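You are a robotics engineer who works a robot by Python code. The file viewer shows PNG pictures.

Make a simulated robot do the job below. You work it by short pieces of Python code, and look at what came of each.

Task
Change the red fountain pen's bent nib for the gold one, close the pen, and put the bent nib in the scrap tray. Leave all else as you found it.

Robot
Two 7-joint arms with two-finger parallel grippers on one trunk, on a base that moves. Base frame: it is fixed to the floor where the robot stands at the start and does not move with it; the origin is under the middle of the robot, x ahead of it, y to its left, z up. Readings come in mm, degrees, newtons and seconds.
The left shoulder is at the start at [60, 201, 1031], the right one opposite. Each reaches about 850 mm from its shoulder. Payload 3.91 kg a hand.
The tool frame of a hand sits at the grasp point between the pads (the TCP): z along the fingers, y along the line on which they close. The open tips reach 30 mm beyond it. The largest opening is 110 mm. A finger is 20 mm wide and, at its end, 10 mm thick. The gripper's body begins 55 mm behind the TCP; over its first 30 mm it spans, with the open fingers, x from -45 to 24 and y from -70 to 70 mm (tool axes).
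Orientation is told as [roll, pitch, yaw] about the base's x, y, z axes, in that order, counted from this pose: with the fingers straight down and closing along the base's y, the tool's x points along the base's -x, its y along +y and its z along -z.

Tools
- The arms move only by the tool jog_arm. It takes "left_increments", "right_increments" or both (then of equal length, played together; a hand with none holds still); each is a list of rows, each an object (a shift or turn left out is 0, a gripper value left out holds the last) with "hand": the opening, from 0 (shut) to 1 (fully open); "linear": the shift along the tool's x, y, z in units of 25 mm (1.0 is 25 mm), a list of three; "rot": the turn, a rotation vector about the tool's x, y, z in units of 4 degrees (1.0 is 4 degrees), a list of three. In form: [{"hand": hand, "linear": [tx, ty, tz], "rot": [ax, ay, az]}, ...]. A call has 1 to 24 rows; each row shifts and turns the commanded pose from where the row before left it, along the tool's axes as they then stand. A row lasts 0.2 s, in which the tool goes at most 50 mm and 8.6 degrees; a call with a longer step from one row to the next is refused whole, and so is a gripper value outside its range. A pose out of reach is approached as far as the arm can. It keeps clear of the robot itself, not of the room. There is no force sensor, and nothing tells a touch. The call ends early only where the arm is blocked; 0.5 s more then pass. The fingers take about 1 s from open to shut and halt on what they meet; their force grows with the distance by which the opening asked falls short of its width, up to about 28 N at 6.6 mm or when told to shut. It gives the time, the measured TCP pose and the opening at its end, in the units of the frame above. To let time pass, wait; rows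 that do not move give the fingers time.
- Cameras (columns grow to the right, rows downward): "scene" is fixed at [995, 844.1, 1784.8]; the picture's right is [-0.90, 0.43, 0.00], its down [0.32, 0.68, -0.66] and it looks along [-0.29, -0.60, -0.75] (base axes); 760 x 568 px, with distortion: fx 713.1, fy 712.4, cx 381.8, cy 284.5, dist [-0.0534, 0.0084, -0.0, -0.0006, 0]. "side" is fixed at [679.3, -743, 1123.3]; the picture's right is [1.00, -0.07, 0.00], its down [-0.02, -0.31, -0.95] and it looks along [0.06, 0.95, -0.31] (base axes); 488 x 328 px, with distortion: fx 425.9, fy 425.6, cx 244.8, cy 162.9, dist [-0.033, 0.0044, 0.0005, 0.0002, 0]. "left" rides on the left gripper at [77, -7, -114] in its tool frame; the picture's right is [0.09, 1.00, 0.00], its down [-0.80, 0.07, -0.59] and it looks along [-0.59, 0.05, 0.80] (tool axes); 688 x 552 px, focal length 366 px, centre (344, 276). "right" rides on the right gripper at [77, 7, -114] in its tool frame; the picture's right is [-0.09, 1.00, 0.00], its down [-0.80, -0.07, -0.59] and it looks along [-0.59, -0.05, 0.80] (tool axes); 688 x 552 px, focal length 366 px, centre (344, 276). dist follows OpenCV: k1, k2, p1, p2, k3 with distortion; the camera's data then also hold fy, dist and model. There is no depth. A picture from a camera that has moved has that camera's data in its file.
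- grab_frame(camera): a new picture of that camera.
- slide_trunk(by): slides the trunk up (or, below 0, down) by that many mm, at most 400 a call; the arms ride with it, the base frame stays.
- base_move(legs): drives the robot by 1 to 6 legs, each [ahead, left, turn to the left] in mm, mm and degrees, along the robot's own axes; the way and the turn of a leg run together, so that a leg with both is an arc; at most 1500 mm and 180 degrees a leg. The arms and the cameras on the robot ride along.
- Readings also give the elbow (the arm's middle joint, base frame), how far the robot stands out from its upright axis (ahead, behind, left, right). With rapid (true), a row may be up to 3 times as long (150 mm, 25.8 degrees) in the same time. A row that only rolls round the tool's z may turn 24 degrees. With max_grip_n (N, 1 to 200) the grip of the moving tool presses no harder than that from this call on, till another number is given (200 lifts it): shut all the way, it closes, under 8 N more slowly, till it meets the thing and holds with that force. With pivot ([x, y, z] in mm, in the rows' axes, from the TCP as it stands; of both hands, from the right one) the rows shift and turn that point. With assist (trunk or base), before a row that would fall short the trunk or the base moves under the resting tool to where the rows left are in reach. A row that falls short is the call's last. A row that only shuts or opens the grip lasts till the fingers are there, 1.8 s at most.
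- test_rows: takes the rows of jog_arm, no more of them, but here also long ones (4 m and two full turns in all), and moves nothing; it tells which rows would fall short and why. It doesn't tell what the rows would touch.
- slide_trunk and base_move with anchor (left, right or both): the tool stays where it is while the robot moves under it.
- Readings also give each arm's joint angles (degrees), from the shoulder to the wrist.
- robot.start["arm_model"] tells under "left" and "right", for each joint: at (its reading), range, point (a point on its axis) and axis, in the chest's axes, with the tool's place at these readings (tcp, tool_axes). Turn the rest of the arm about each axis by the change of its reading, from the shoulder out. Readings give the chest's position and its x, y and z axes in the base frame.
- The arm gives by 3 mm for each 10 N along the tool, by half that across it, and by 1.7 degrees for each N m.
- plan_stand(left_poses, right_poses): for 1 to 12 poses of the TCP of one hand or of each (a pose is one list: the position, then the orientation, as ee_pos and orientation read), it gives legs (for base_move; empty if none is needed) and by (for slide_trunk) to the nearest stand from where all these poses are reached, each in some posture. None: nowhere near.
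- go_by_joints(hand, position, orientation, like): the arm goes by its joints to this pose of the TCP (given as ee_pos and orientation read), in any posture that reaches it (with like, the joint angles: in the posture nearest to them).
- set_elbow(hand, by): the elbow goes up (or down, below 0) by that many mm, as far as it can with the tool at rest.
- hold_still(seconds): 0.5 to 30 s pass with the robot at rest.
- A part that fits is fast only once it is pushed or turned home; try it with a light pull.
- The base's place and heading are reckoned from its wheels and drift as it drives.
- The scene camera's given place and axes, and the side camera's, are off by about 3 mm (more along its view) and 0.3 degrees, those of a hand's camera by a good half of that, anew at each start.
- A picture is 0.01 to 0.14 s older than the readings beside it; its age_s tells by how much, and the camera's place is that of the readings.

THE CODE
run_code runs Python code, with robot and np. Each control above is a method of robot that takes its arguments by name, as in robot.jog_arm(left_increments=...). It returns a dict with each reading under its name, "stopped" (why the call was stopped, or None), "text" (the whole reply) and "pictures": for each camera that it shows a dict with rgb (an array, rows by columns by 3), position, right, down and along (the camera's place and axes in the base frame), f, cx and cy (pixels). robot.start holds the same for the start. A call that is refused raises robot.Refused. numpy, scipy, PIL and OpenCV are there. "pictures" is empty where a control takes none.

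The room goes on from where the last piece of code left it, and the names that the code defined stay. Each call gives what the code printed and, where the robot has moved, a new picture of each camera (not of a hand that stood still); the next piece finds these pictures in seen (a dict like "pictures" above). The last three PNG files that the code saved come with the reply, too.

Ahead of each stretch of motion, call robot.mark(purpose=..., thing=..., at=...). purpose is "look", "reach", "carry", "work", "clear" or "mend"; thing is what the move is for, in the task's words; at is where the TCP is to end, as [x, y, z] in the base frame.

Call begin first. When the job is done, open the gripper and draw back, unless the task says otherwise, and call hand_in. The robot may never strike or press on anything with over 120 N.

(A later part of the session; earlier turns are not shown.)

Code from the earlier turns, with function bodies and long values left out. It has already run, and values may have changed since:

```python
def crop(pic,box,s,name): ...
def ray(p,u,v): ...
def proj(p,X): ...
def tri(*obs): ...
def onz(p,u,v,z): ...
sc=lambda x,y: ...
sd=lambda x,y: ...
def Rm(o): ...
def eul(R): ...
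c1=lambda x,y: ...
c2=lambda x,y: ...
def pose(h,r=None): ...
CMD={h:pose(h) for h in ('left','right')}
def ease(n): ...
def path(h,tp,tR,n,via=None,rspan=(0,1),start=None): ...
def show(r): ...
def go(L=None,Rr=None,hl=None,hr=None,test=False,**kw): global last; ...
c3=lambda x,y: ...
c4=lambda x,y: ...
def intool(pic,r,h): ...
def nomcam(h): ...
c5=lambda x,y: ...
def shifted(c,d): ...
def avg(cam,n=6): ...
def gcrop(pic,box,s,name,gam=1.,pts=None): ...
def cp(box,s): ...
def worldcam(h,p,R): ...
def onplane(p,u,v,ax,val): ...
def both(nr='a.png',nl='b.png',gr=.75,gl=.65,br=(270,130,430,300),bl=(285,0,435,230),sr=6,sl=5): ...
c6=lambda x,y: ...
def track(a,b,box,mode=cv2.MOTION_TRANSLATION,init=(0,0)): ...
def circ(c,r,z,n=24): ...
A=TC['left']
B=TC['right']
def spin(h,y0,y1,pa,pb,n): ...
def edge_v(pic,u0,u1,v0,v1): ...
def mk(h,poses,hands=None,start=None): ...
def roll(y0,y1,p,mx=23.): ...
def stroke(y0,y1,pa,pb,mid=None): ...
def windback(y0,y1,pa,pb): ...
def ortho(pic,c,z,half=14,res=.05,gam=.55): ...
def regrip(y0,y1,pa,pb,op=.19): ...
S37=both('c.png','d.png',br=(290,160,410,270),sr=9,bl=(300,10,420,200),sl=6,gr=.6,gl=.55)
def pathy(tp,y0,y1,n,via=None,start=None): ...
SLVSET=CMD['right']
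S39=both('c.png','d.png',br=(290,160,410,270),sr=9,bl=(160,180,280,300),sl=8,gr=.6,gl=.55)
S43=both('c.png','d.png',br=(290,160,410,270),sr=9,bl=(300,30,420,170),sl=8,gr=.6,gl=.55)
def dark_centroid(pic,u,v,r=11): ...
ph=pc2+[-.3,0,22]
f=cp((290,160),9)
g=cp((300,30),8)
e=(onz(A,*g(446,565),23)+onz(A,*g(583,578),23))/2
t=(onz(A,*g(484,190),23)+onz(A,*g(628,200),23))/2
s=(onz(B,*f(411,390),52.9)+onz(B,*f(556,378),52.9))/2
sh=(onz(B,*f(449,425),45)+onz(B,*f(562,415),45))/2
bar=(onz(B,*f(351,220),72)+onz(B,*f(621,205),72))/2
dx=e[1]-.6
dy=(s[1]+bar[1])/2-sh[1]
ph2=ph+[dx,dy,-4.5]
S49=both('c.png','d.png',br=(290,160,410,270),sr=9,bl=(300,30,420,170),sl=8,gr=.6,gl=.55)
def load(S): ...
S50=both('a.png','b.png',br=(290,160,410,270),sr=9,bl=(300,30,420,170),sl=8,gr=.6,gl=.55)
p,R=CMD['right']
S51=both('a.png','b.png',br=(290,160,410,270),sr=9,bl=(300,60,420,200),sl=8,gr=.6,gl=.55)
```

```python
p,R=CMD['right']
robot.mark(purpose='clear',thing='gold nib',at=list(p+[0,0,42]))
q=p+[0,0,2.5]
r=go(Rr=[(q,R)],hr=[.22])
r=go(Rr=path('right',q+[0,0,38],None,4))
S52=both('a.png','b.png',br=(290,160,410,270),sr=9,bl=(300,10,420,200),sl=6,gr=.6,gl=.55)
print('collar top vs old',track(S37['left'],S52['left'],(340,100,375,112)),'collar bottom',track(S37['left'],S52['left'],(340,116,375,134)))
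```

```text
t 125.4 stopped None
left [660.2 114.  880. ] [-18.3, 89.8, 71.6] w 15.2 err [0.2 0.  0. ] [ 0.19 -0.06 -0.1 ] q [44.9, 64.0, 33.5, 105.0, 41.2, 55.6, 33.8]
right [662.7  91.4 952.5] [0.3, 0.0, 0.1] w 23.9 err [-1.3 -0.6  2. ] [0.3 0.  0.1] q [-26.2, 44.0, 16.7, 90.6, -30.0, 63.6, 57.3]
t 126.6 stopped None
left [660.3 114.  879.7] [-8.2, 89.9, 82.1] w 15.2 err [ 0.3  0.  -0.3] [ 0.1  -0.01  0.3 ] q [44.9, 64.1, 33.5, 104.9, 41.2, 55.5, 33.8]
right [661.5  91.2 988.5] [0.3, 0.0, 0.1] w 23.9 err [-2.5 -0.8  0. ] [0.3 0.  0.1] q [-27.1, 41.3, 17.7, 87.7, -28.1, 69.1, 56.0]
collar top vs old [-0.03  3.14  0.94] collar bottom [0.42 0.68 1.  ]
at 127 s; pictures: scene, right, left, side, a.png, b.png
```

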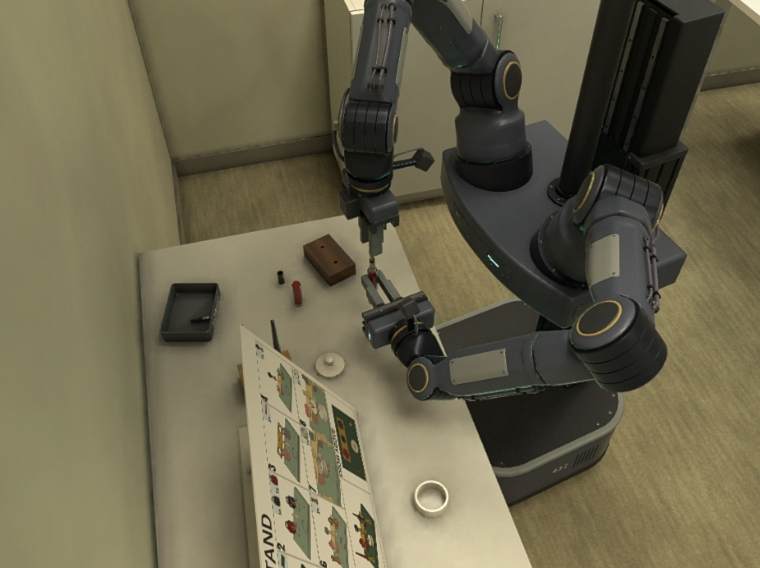

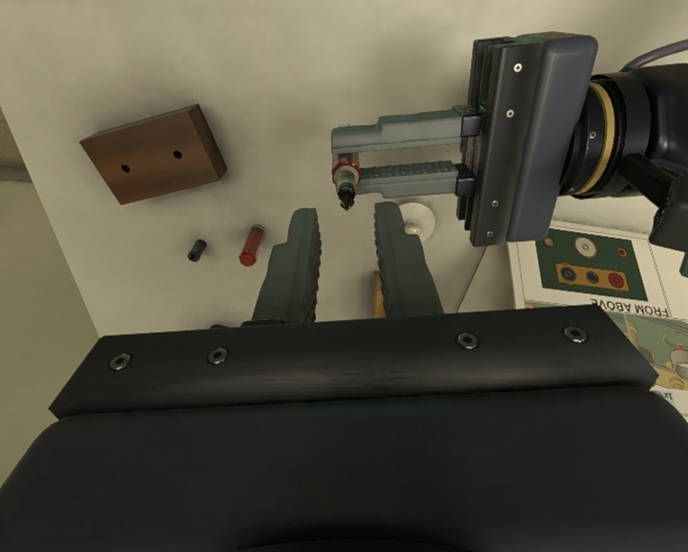

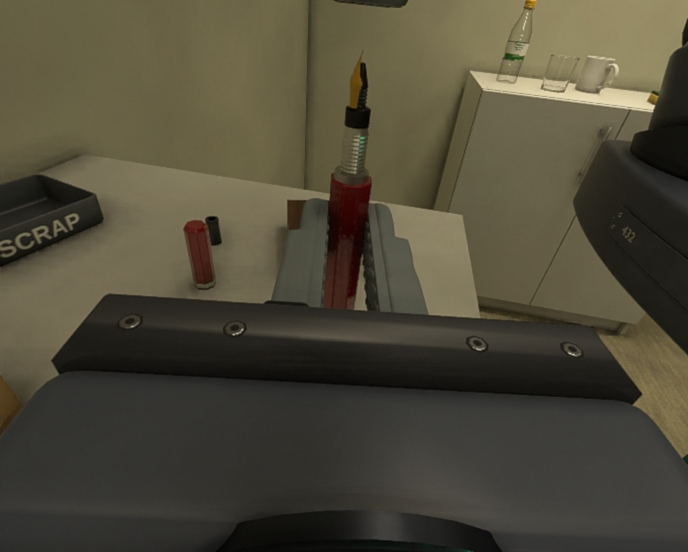

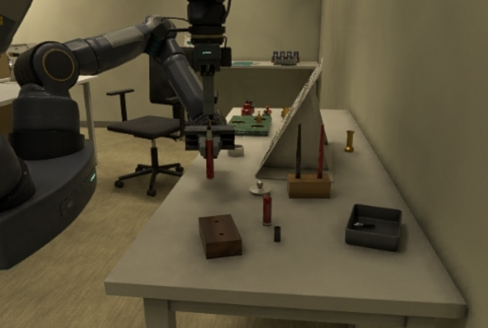

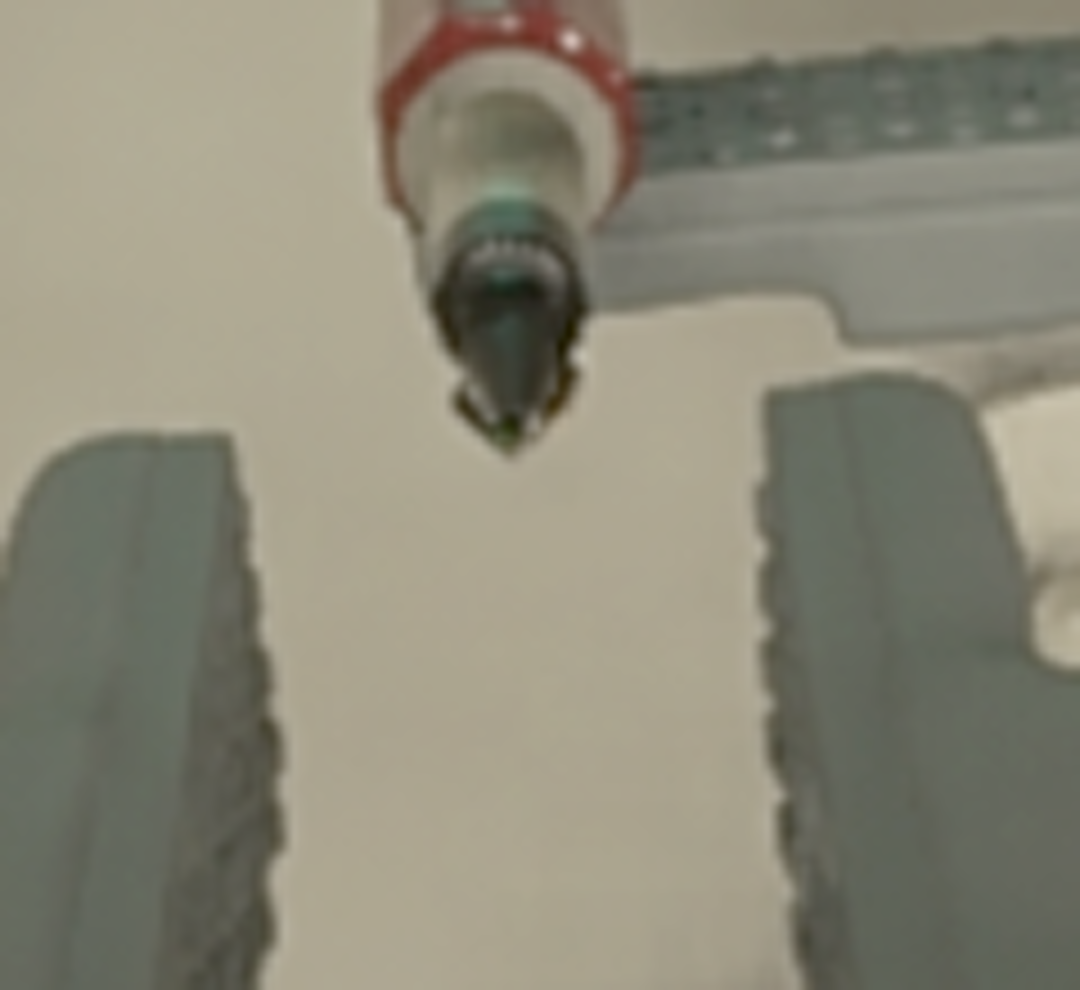

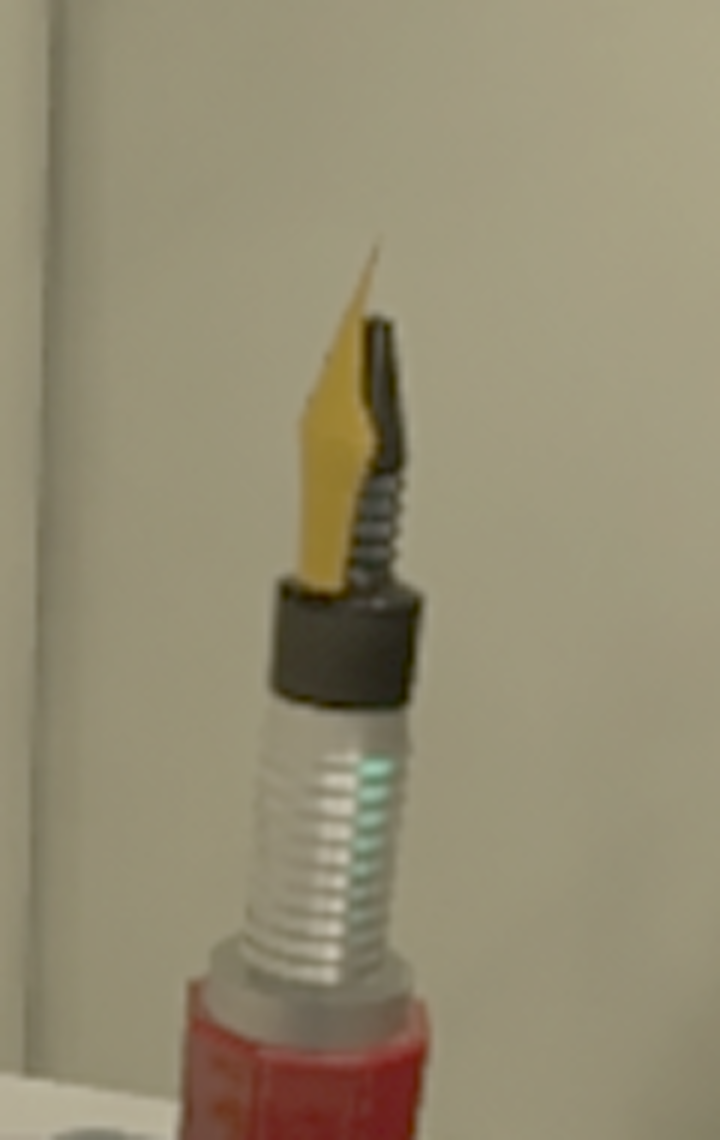

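```python
ps_=SLVSET[0]+[0,0,.5]
robot.mark(purpose='reach',thing='grip section of the pen',at=list(ps_))
b=pathy(ps_+[0,0,28],0,120,15,via=[[695,50,995],[755,-40,955],[780,-75,870]])
b+=path('right',ps_,None,4,start=b[-1])
r=go(Rr=b,hr=[.22]*len(b))
S53=both('c.png','d.png',br=(290,160,410,270),sr=9,bl=(160,180,280,300),sl=8,gr=.6,gl=.55)
print('sleeve vs release picture',track(S39['right'],S53['right'],(330,220,365,255)),'block',track(S39['right'],S53['right'],(505,175,560,225)))
```

```text
t 130.9 stopped None
left [660.3 113.6 879.8] [-7.8, 89.8, 82.3] w 15.2 err [ 0.3 -0.4 -0.2] [ 0.2  -0.03  0.1 ] q [45.0, 64.0, 33.5, 105.0, 41.2, 55.5, 33.7]
right [778.2 -74.6 802.8] [0.0, 0.0, 119.9] w 23.9 err [-1.8  0.4 -0.3] [ 0.   0.  -0.1] q [9.9, 60.3, 29.8, 83.6, -56.6, 58.7, -74.4]
sleeve vs release picture [ 0.32 -0.63  1.  ] block [ 2.06 -2.39  1.  ]
at 131 s; pictures: scene, right, side, c.png, d.png
```

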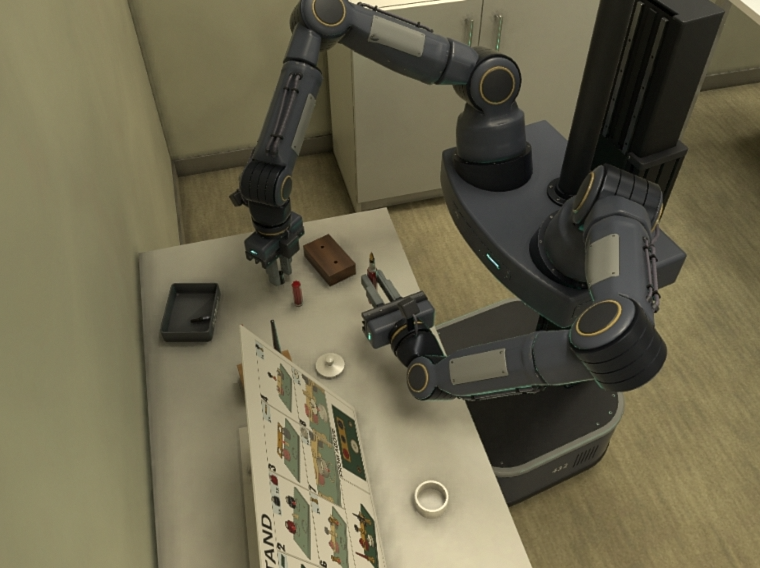

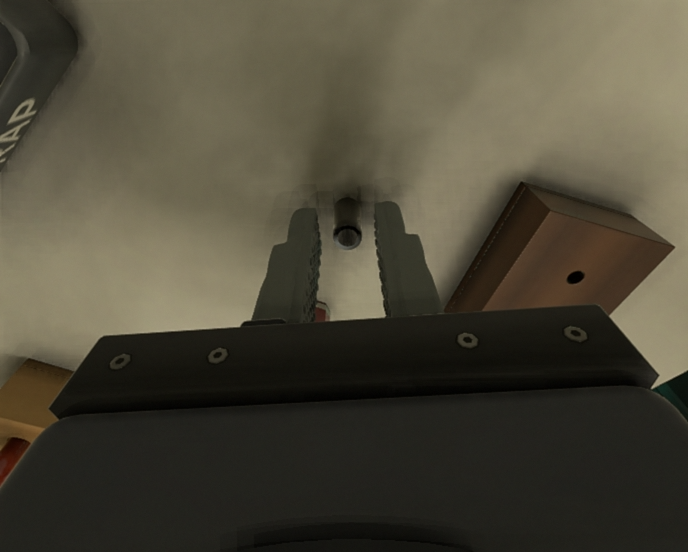

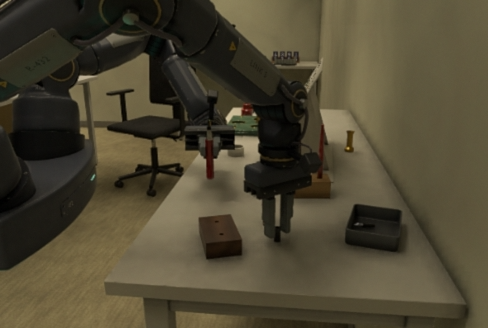

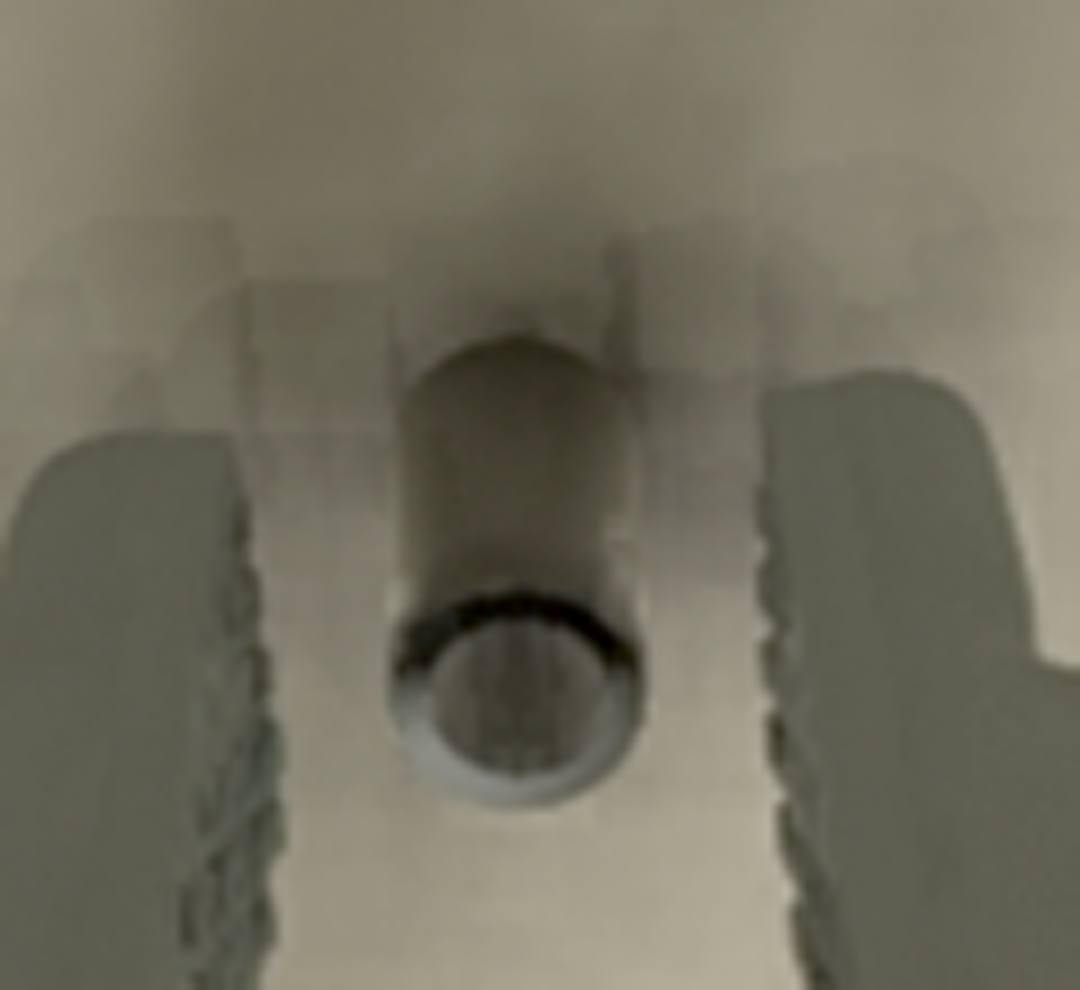

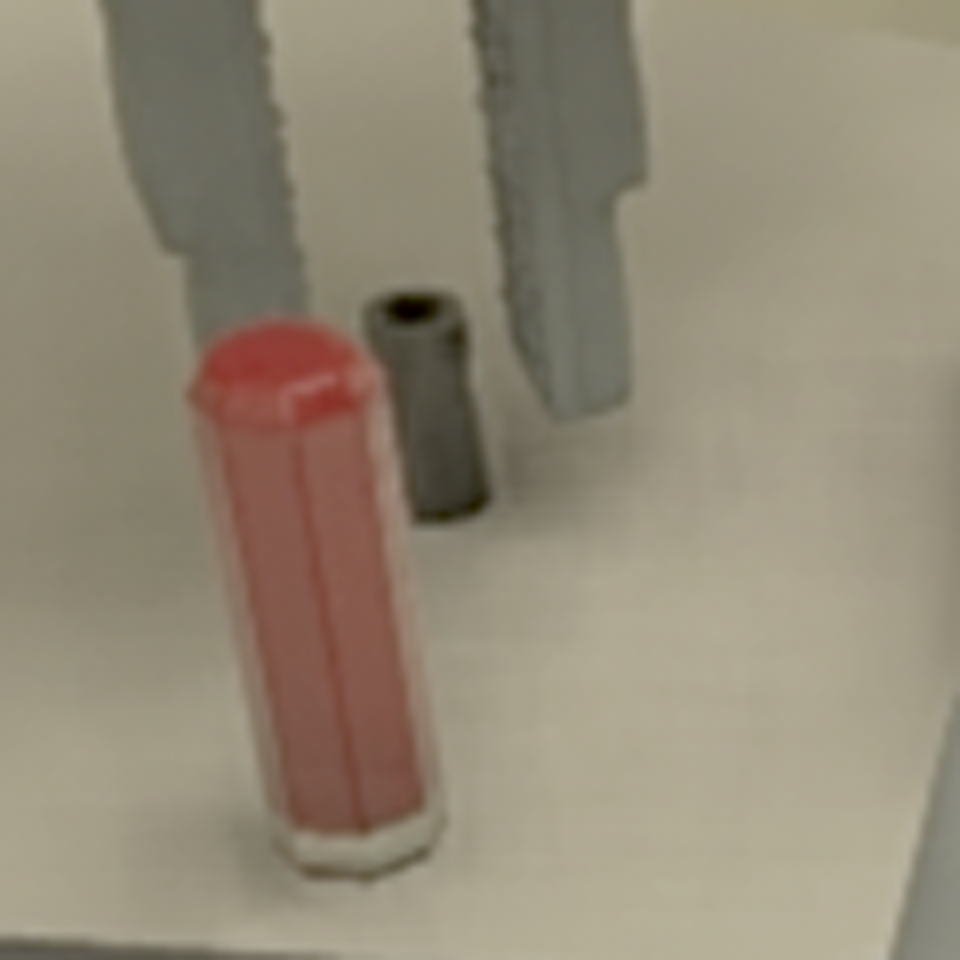

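```python
r=go(Rr=[CMD['right']],hr=[0.])
assert 11.5<r['right_gripper_width']<13
hs=np.array([663.3,92.6,993.])
robot.mark(purpose='carry',thing='grip section of the pen',at=[663.3,92.6,952])
up=path('right',CMD['right'][0]+[0,0,18],None,2)
b=up+pathy(hs,120,180,14,via=[[779,-73,885],[750,-30,970],[690,58,1008]],start=up[-1])
r=go(Rr=b)
S54=both('c.png','d.png',br=(290,150,410,270),sr=9,bl=(300,0,420,140),sl=8,gr=.6,gl=.55)
```

```text
t 131.6 stopped None
left [660.3 113.6 879.8] [-7.6, 89.7, 82.6] w 15.2 err [ 0.3 -0.4 -0.2] [ 0.3  -0.04  0.2 ] q [45.0, 64.0, 33.5, 105.0, 41.2, 55.5, 33.7]
right [778.6 -75.2 802.6] [0.0, 0.0, 120.0] w 12.2 err [-1.4 -0.2 -0.5] [0. 0. 0.] q [9.9, 60.3, 29.8, 83.5, -56.6, 58.8, -74.5]
t 135.3 stopped None
left [660.3 114.1 879.8] [-9.0, 89.7, 81.1] w 15.2 err [ 0.3  0.1 -0.2] [ 0.3  -0.05  0.1 ] q [44.9, 64.1, 33.4, 104.9, 41.1, 55.5, 33.7]
right [658.9  91.8 994.3] [-0.1, 0.1, -179.9] w 12.2 err [-4.4 -0.8  1.3] [ 0.1 -0.1  0.1] q [-7.9, 50.4, 51.1, 87.8, -49.8, 81.3, -108.8]
at 135 s; pictures: scene, right, side, c.png, d.png
```

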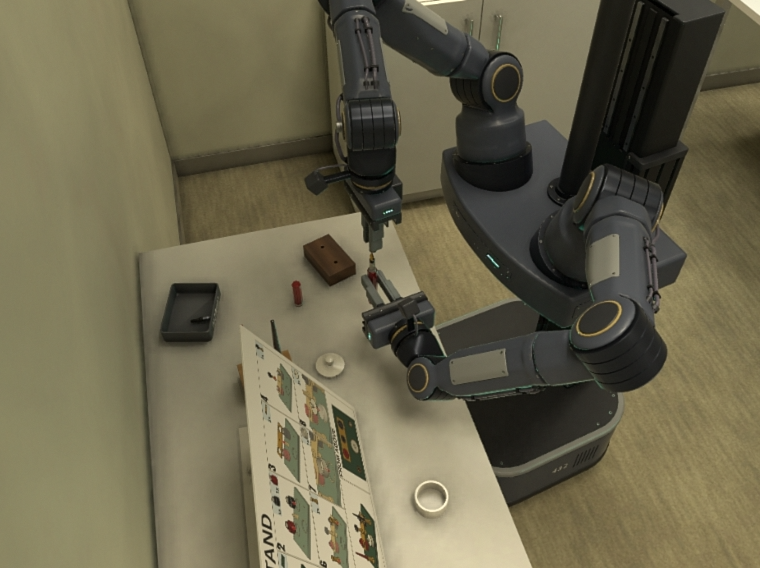

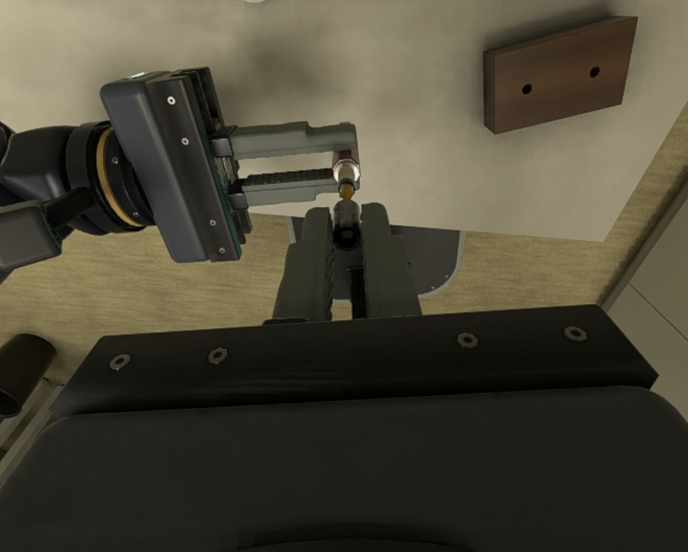

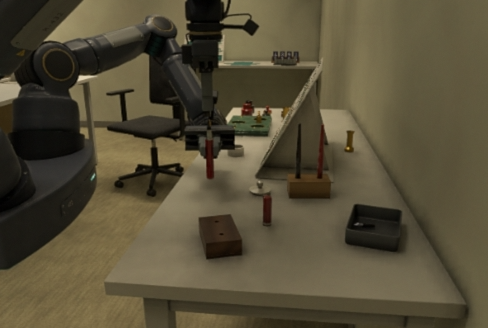

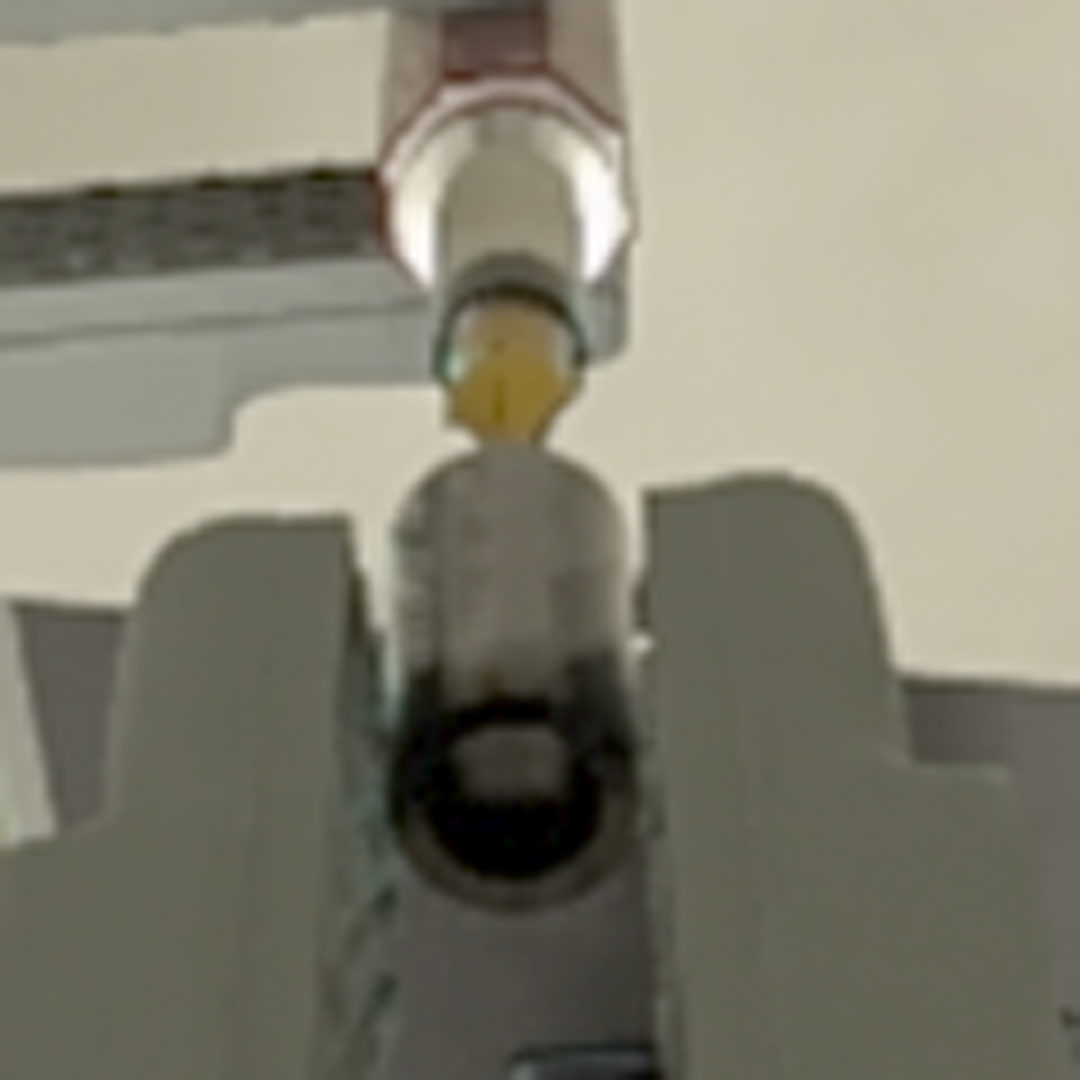

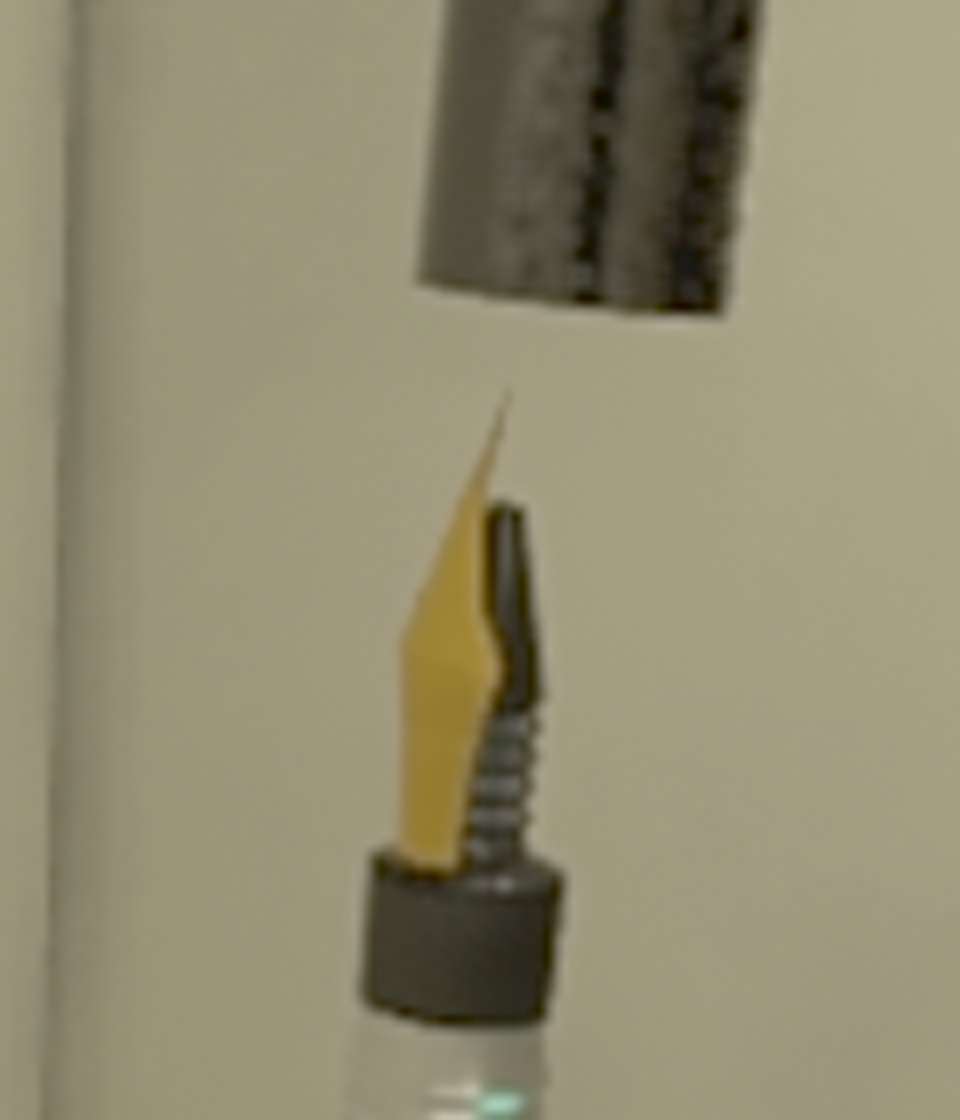

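```python
f=cp((290,150),9);g=cp((300,0),8)
lo=(onz(A,*g(417,280),23)+onz(A,*g(725,316),23))/2;hi=(onz(A,*g(447,5),23)+onz(A,*g(764,30),23))/2
col=(onz(A,*g(372,855),23)+onz(A,*g(565,875),23))/2
print('sleeve bottom',lo,'upper',hi,'collar top',col,'nib tip',onz(A,*g(510,388),23))
zc=42.8+lo[0]-col[0]
cR=(onz(B,*f(434,358),zc)+onz(B,*f(588,345),zc))/2;sb=(onz(B,*f(392,545),42.8)+onz(B,*f(626,530),42.8))/2;stp=(onz(B,*f(388,795),18)+onz(B,*f(640,780),18))/2
bar=(onz(B,*f(378,200),zc+25)+onz(B,*f(634,185),zc+25))/2
print('collar',cR,'barrel',bar,'sleeve bottom',sb,'top',stp)
dx=lo[1]-col[1];dy=-(cR[1]-sb[1]);print(dx,dy)
assert abs(dx)<3 and abs(dy)<2
robot.mark(purpose='work',thing='grip section of the pen',at=[663.3+dx,92.6+dy,952])
h1=hs+[dx,dy,-1];h2=h1+[0,0,-16]
b=path('right',h1,None,2);b+=path('right',h2,None,4,start=b[-1])
r=go(Rr=b)
S55=both('c.png','d.png',br=(290,150,410,270),sr=9,bl=(300,30,420,170),sl=8,gr=.6,gl=.55)
print(load(S55))
```

```text
sleeve bottom [70.05  2.3  23.  ] upper [78.85  2.45 23.  ] collar top [49.2  0.6 23. ] nib tip [66.8  0.2 23. ]
collar [ 2.   1.3 63.6] barrel [ 1.95  1.1  88.6 ] sleeve bottom [ 0.6  1.  42.8] top [ 0.1   1.05 18.  ]
1.7000000000000004 -0.30000000000000004
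t 136.7 stopped None
left [660.6 114.  879.6] [9.6, 89.8, 99.9] w 15.2 err [ 0.6  0.  -0.4] [0.2  0.03 0.3 ] q [44.9, 64.1, 33.4, 104.9, 41.2, 55.5, 33.8]
right [662.9  90.9 977.9] [-0.2, 0.0, -179.9] w 12.2 err [-2.1 -1.4  1.9] [0.2 0.  0.1] q [-7.4, 51.8, 50.0, 88.6, -51.0, 79.3, -108.6]
(array([ 0.28, -0.63,  1.  ]), array([0.39, 0.11, 1.  ]))
at 137 s; pictures: scene, right, left, side, c.png, d.png
```

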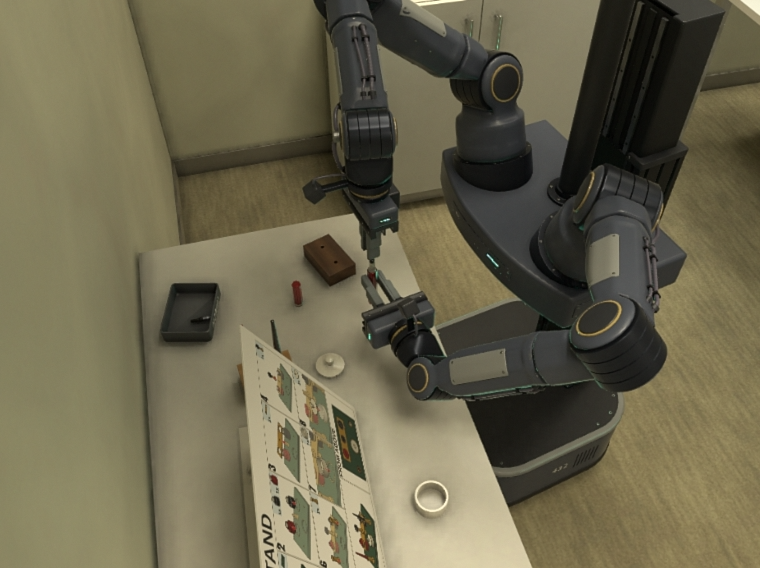

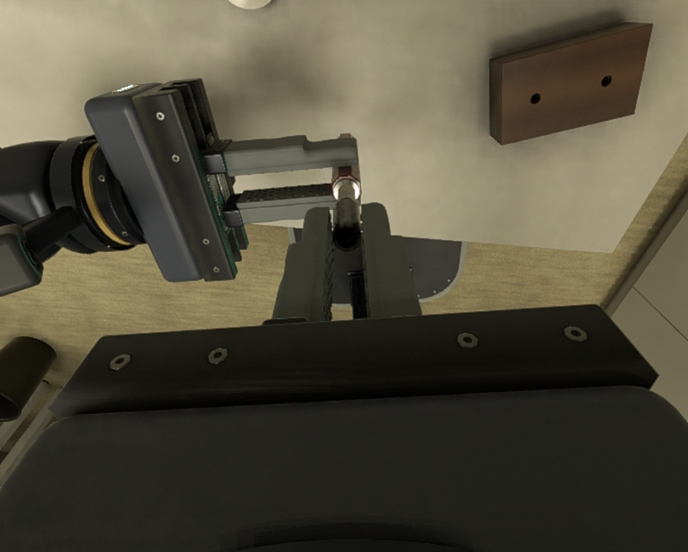

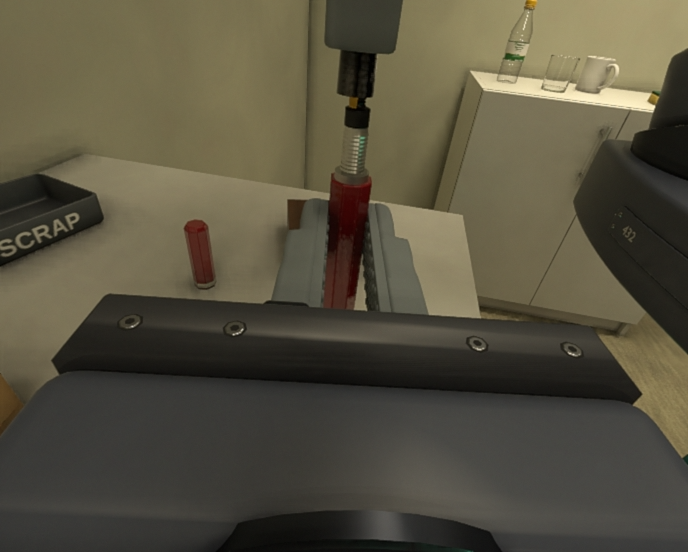

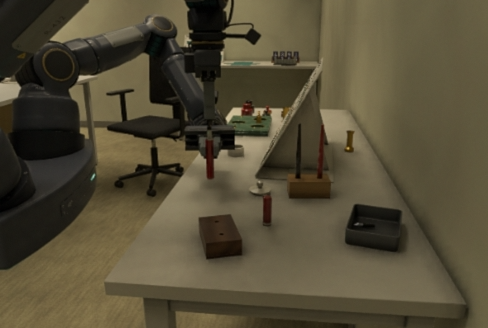

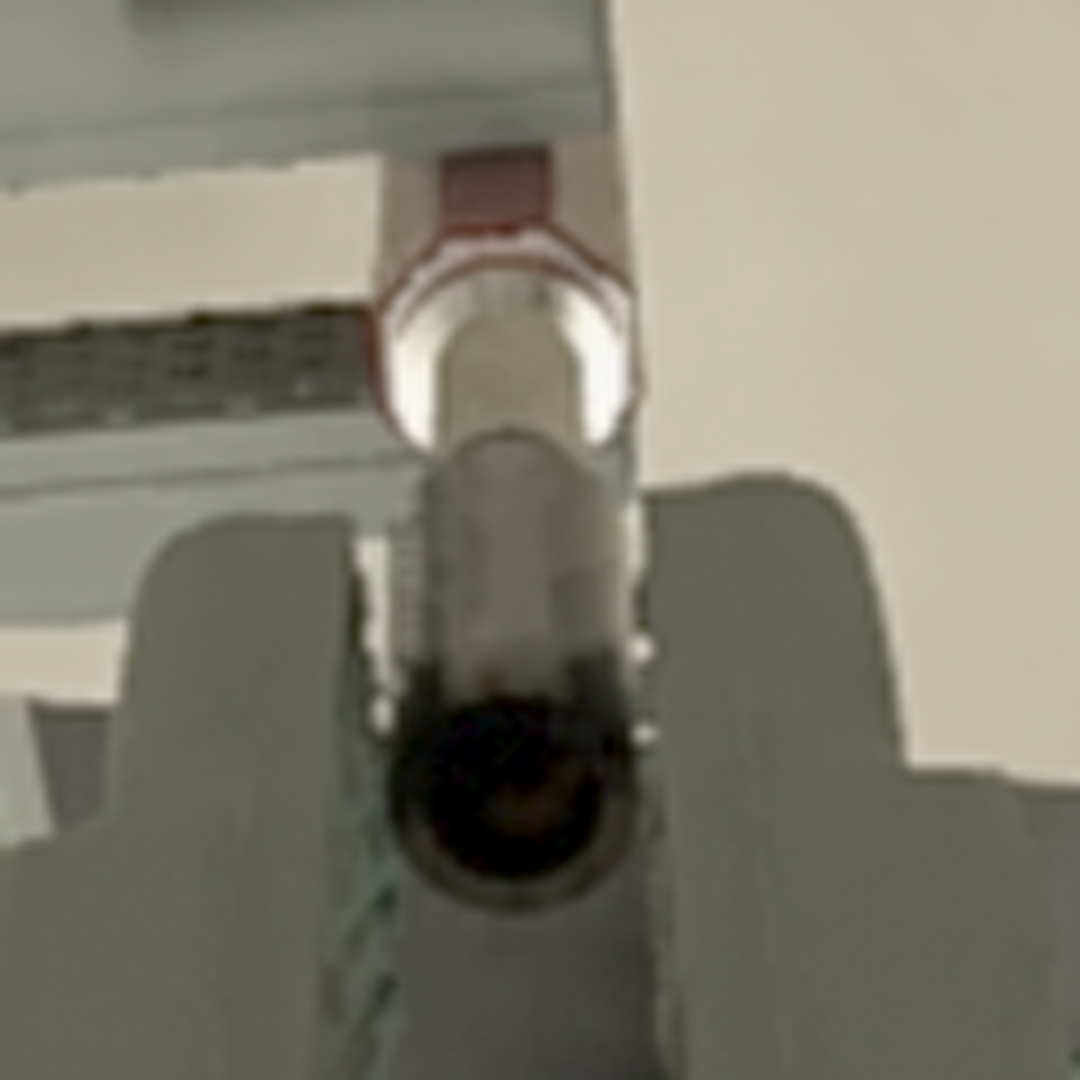

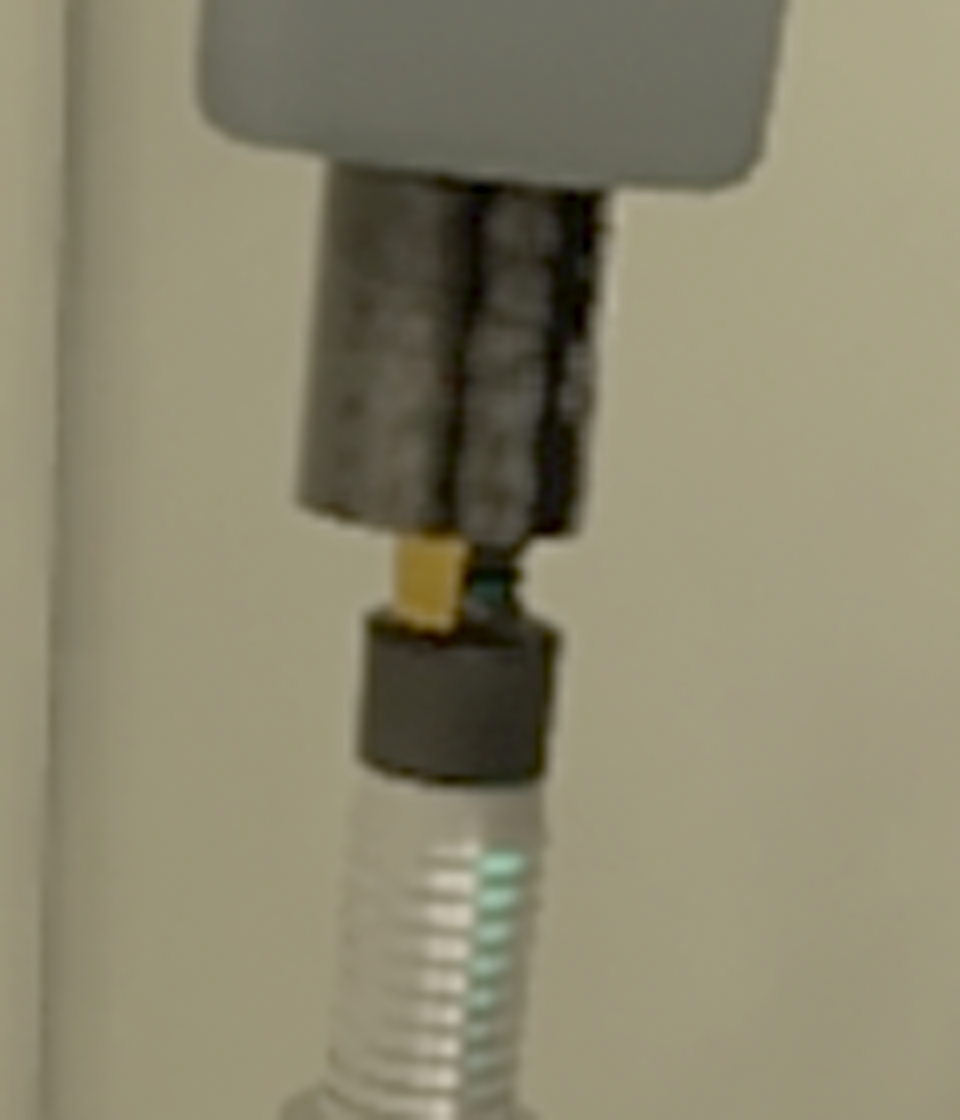

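```python
g=cp((300,30),8)
lo=(onz(A,*g(297,503),23)+onz(A,*g(579,532),23))/2;print('sleeve bottom',lo,'collar',(onz(A,*g(364,618),23)+onz(A,*g(562,635),23))/2)
zb=42.8+lo[0]-24.5
bar=(onz(B,*f(368,355),zb)+onz(B,*f(645,340),zb))/2;print('barrel',bar)
dx=lo[1]-.55;dy=-(bar[1]-1.0+.1);print(dx,dy)
h3=h2+[dx,dy,-1.8]
r=go(Rr=path('right',h3,None,2))
S56=both('c.png','d.png',br=(290,150,410,270),sr=9,bl=(300,30,420,170),sl=8,gr=.6,gl=.55)
print(load(S56))
```

```text
sleeve bottom [53.3 -1.2 23. ] collar [49.15  0.35 23.  ]
barrel [-1.15  0.8  71.6 ]
-1.7500000000000002 0.10000000000000017
t 137.4 stopped None
left [660.2 113.9 879.8] [-10.9, 89.8, 79.2] w 15.2 err [ 0.2 -0.1 -0.2] [ 0.2  -0.04  0.1 ] q [44.9, 64.1, 33.4, 104.9, 41.1, 55.5, 33.7]
right [660.1  92.  975.8] [-0.2, 0.1, -180.0] w 12.2 err [-3.1 -0.4  1.6] [ 0.2 -0.1  0. ] q [-7.5, 51.7, 50.0, 89.1, -51.1, 78.9, -108.2]
(array([-0.26,  0.24,  1.  ]), array([-0.18,  0.1 ,  1.  ]))
at 137 s; pictures: scene, left, side, c.png, d.png
```

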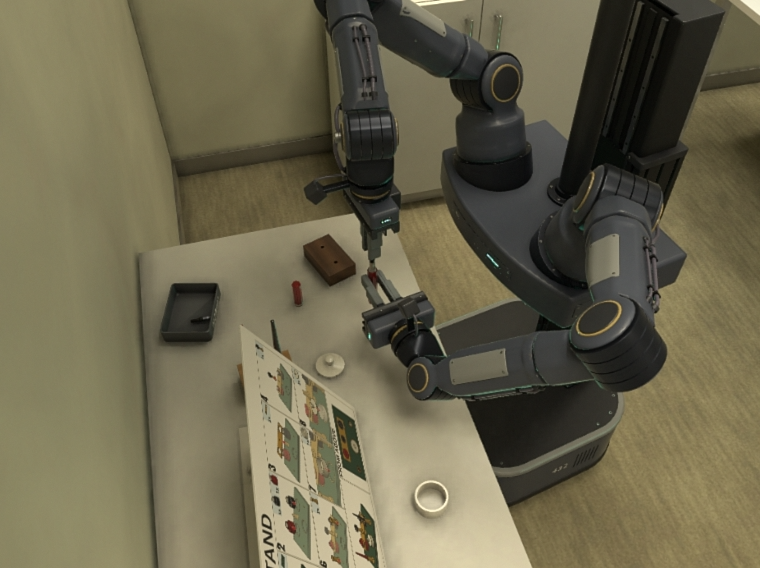

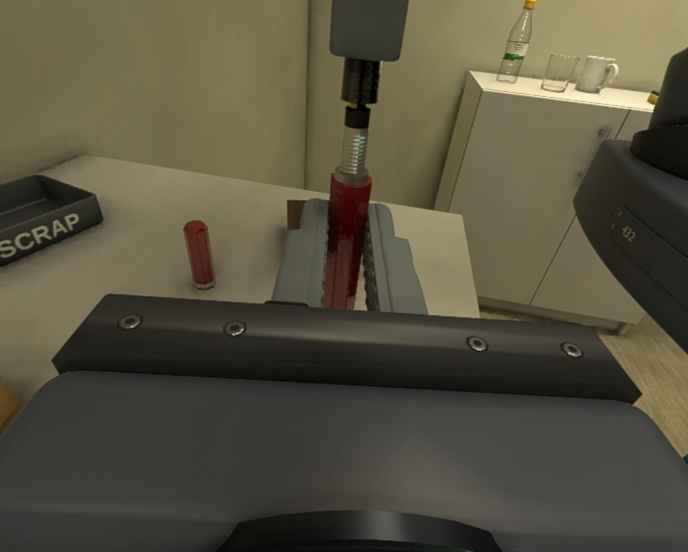

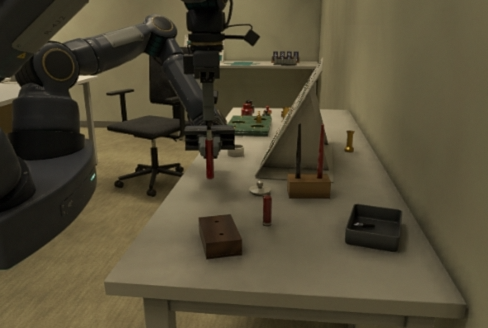

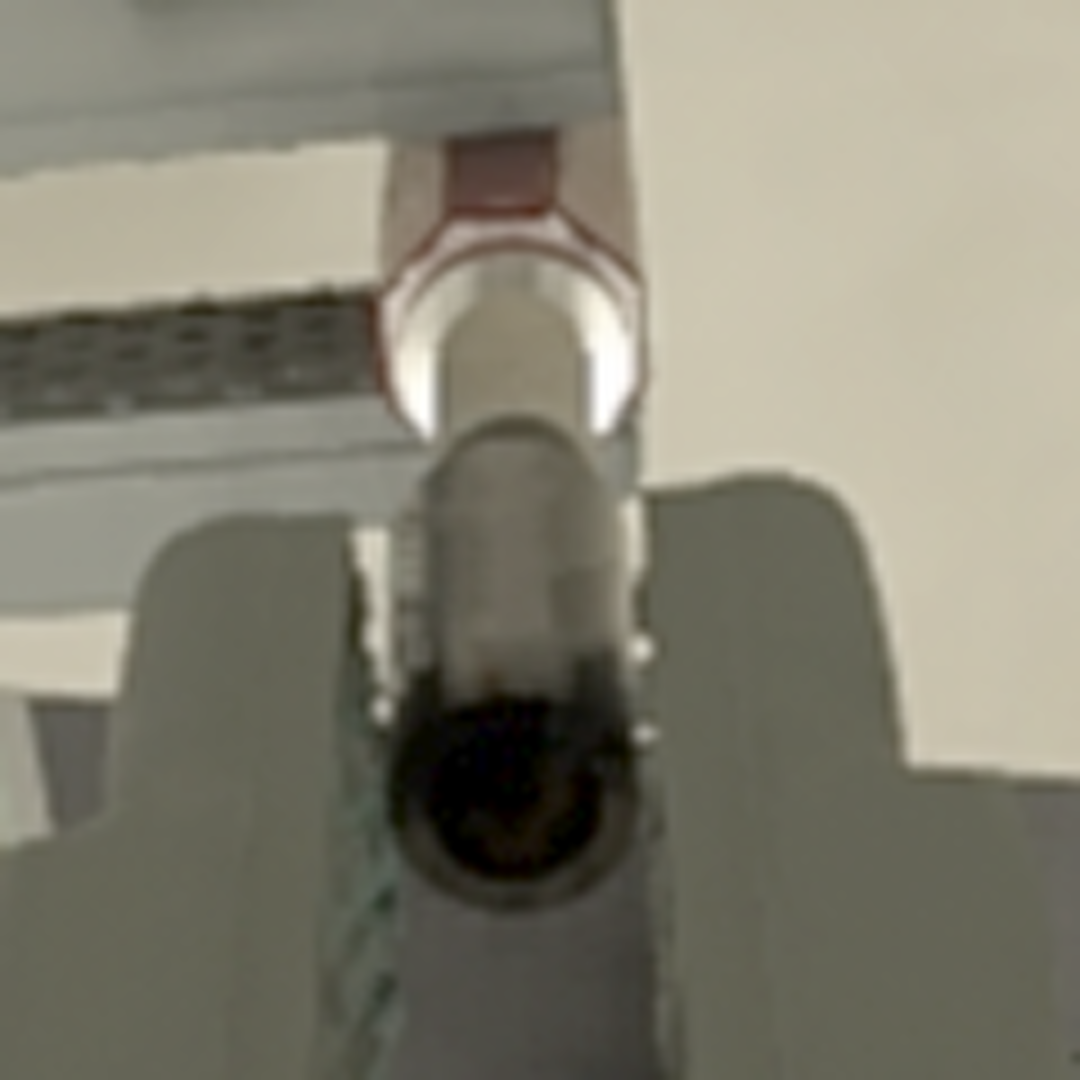

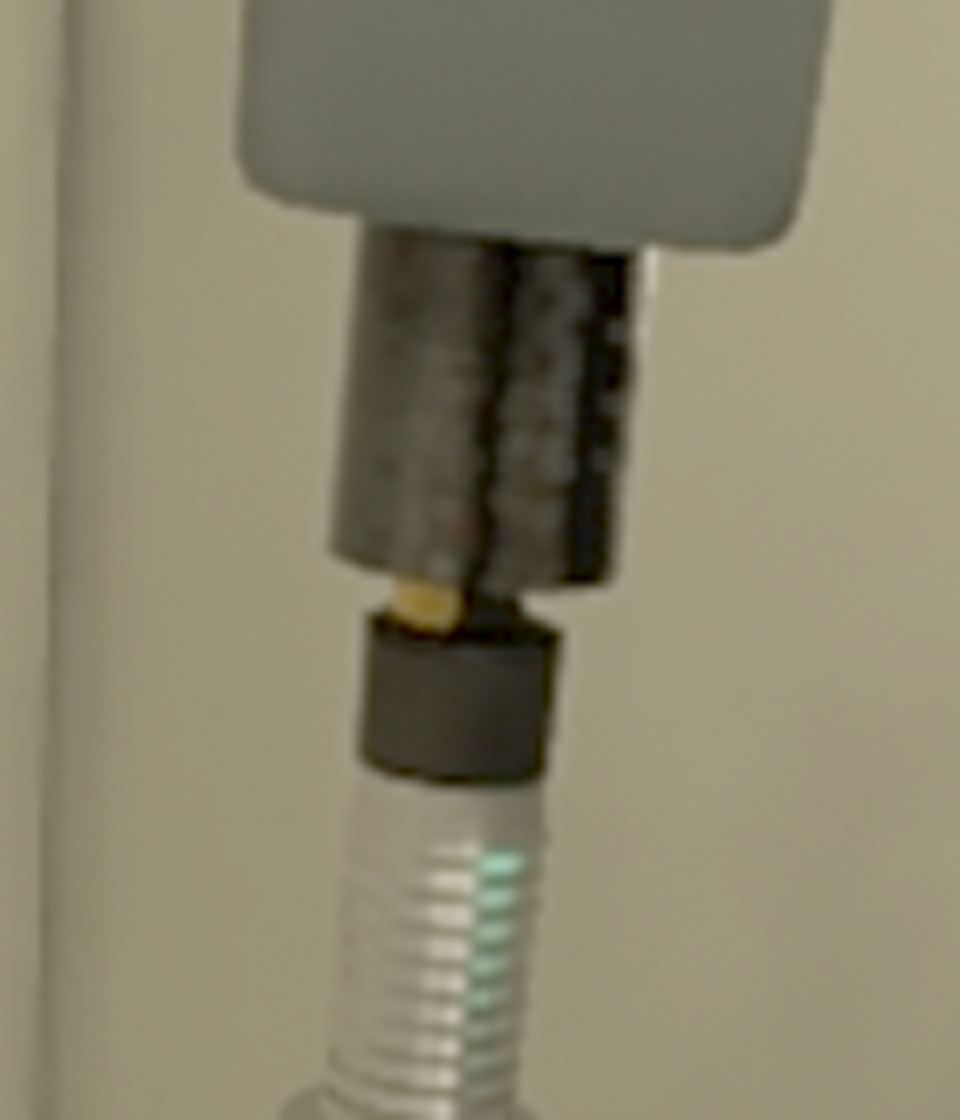

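```python
h4=h3+[0,-.15,-8]
r=go(Rr=path('right',h4,None,4))
S57=both('a.png','b.png',br=(290,150,410,270),sr=9,bl=(300,60,420,200),sl=8,gr=.6,gl=.55)
ld=load(S57);print(ld)
if ld[0][1]>-1.5:
    h5=h4+[-.3,0,-12]
    r=go(Rr=path('right',h5,None,5))
    S58=both('c.png','d.png',br=(290,150,410,270),sr=9,bl=(300,60,420,200),sl=8,gr=.6,gl=.55)
    print(load(S58))
```

```text
t 138.6 stopped None
left [660.4 114.2 879.7] [-3.2, 89.7, 87.1] w 15.2 err [ 0.4  0.2 -0.3] [ 0.3  -0.02  0.3 ] q [45.0, 64.1, 33.4, 104.9, 41.1, 55.6, 33.7]
right [661.5  92.9 966.4] [-0.1, 0.1, -179.9] w 12.2 err [-1.8  0.7  0.2] [ 0.1 -0.1  0.1] q [-7.4, 52.4, 49.4, 89.6, -51.6, 78.0, -107.9]
(array([ 0.37, -0.17,  1.  ]), array([0.2 , 0.21, 1.  ]))
t 139.8 stopped None
left [660.4 113.8 879.7] [-2.2, 89.7, 88.0] w 15.2 err [ 0.4 -0.2 -0.3] [ 0.3  -0.01  0.2 ] q [44.9, 64.1, 33.4, 104.9, 41.2, 55.5, 33.7]
right [660.8  91.3 955. ] [-0.2, 0.1, -179.9] w 12.2 err [-2.2 -0.9  0.8] [ 0.2 -0.1  0.1] q [-7.0, 53.1, 48.7, 90.6, -52.4, 76.4, -107.5]
(array([ 0.  , -0.17,  1.  ]), array([ 0.17, -0.01,  1.  ]))
at 140 s; pictures: scene, right, left, side, b.png, c.png, d.png
```

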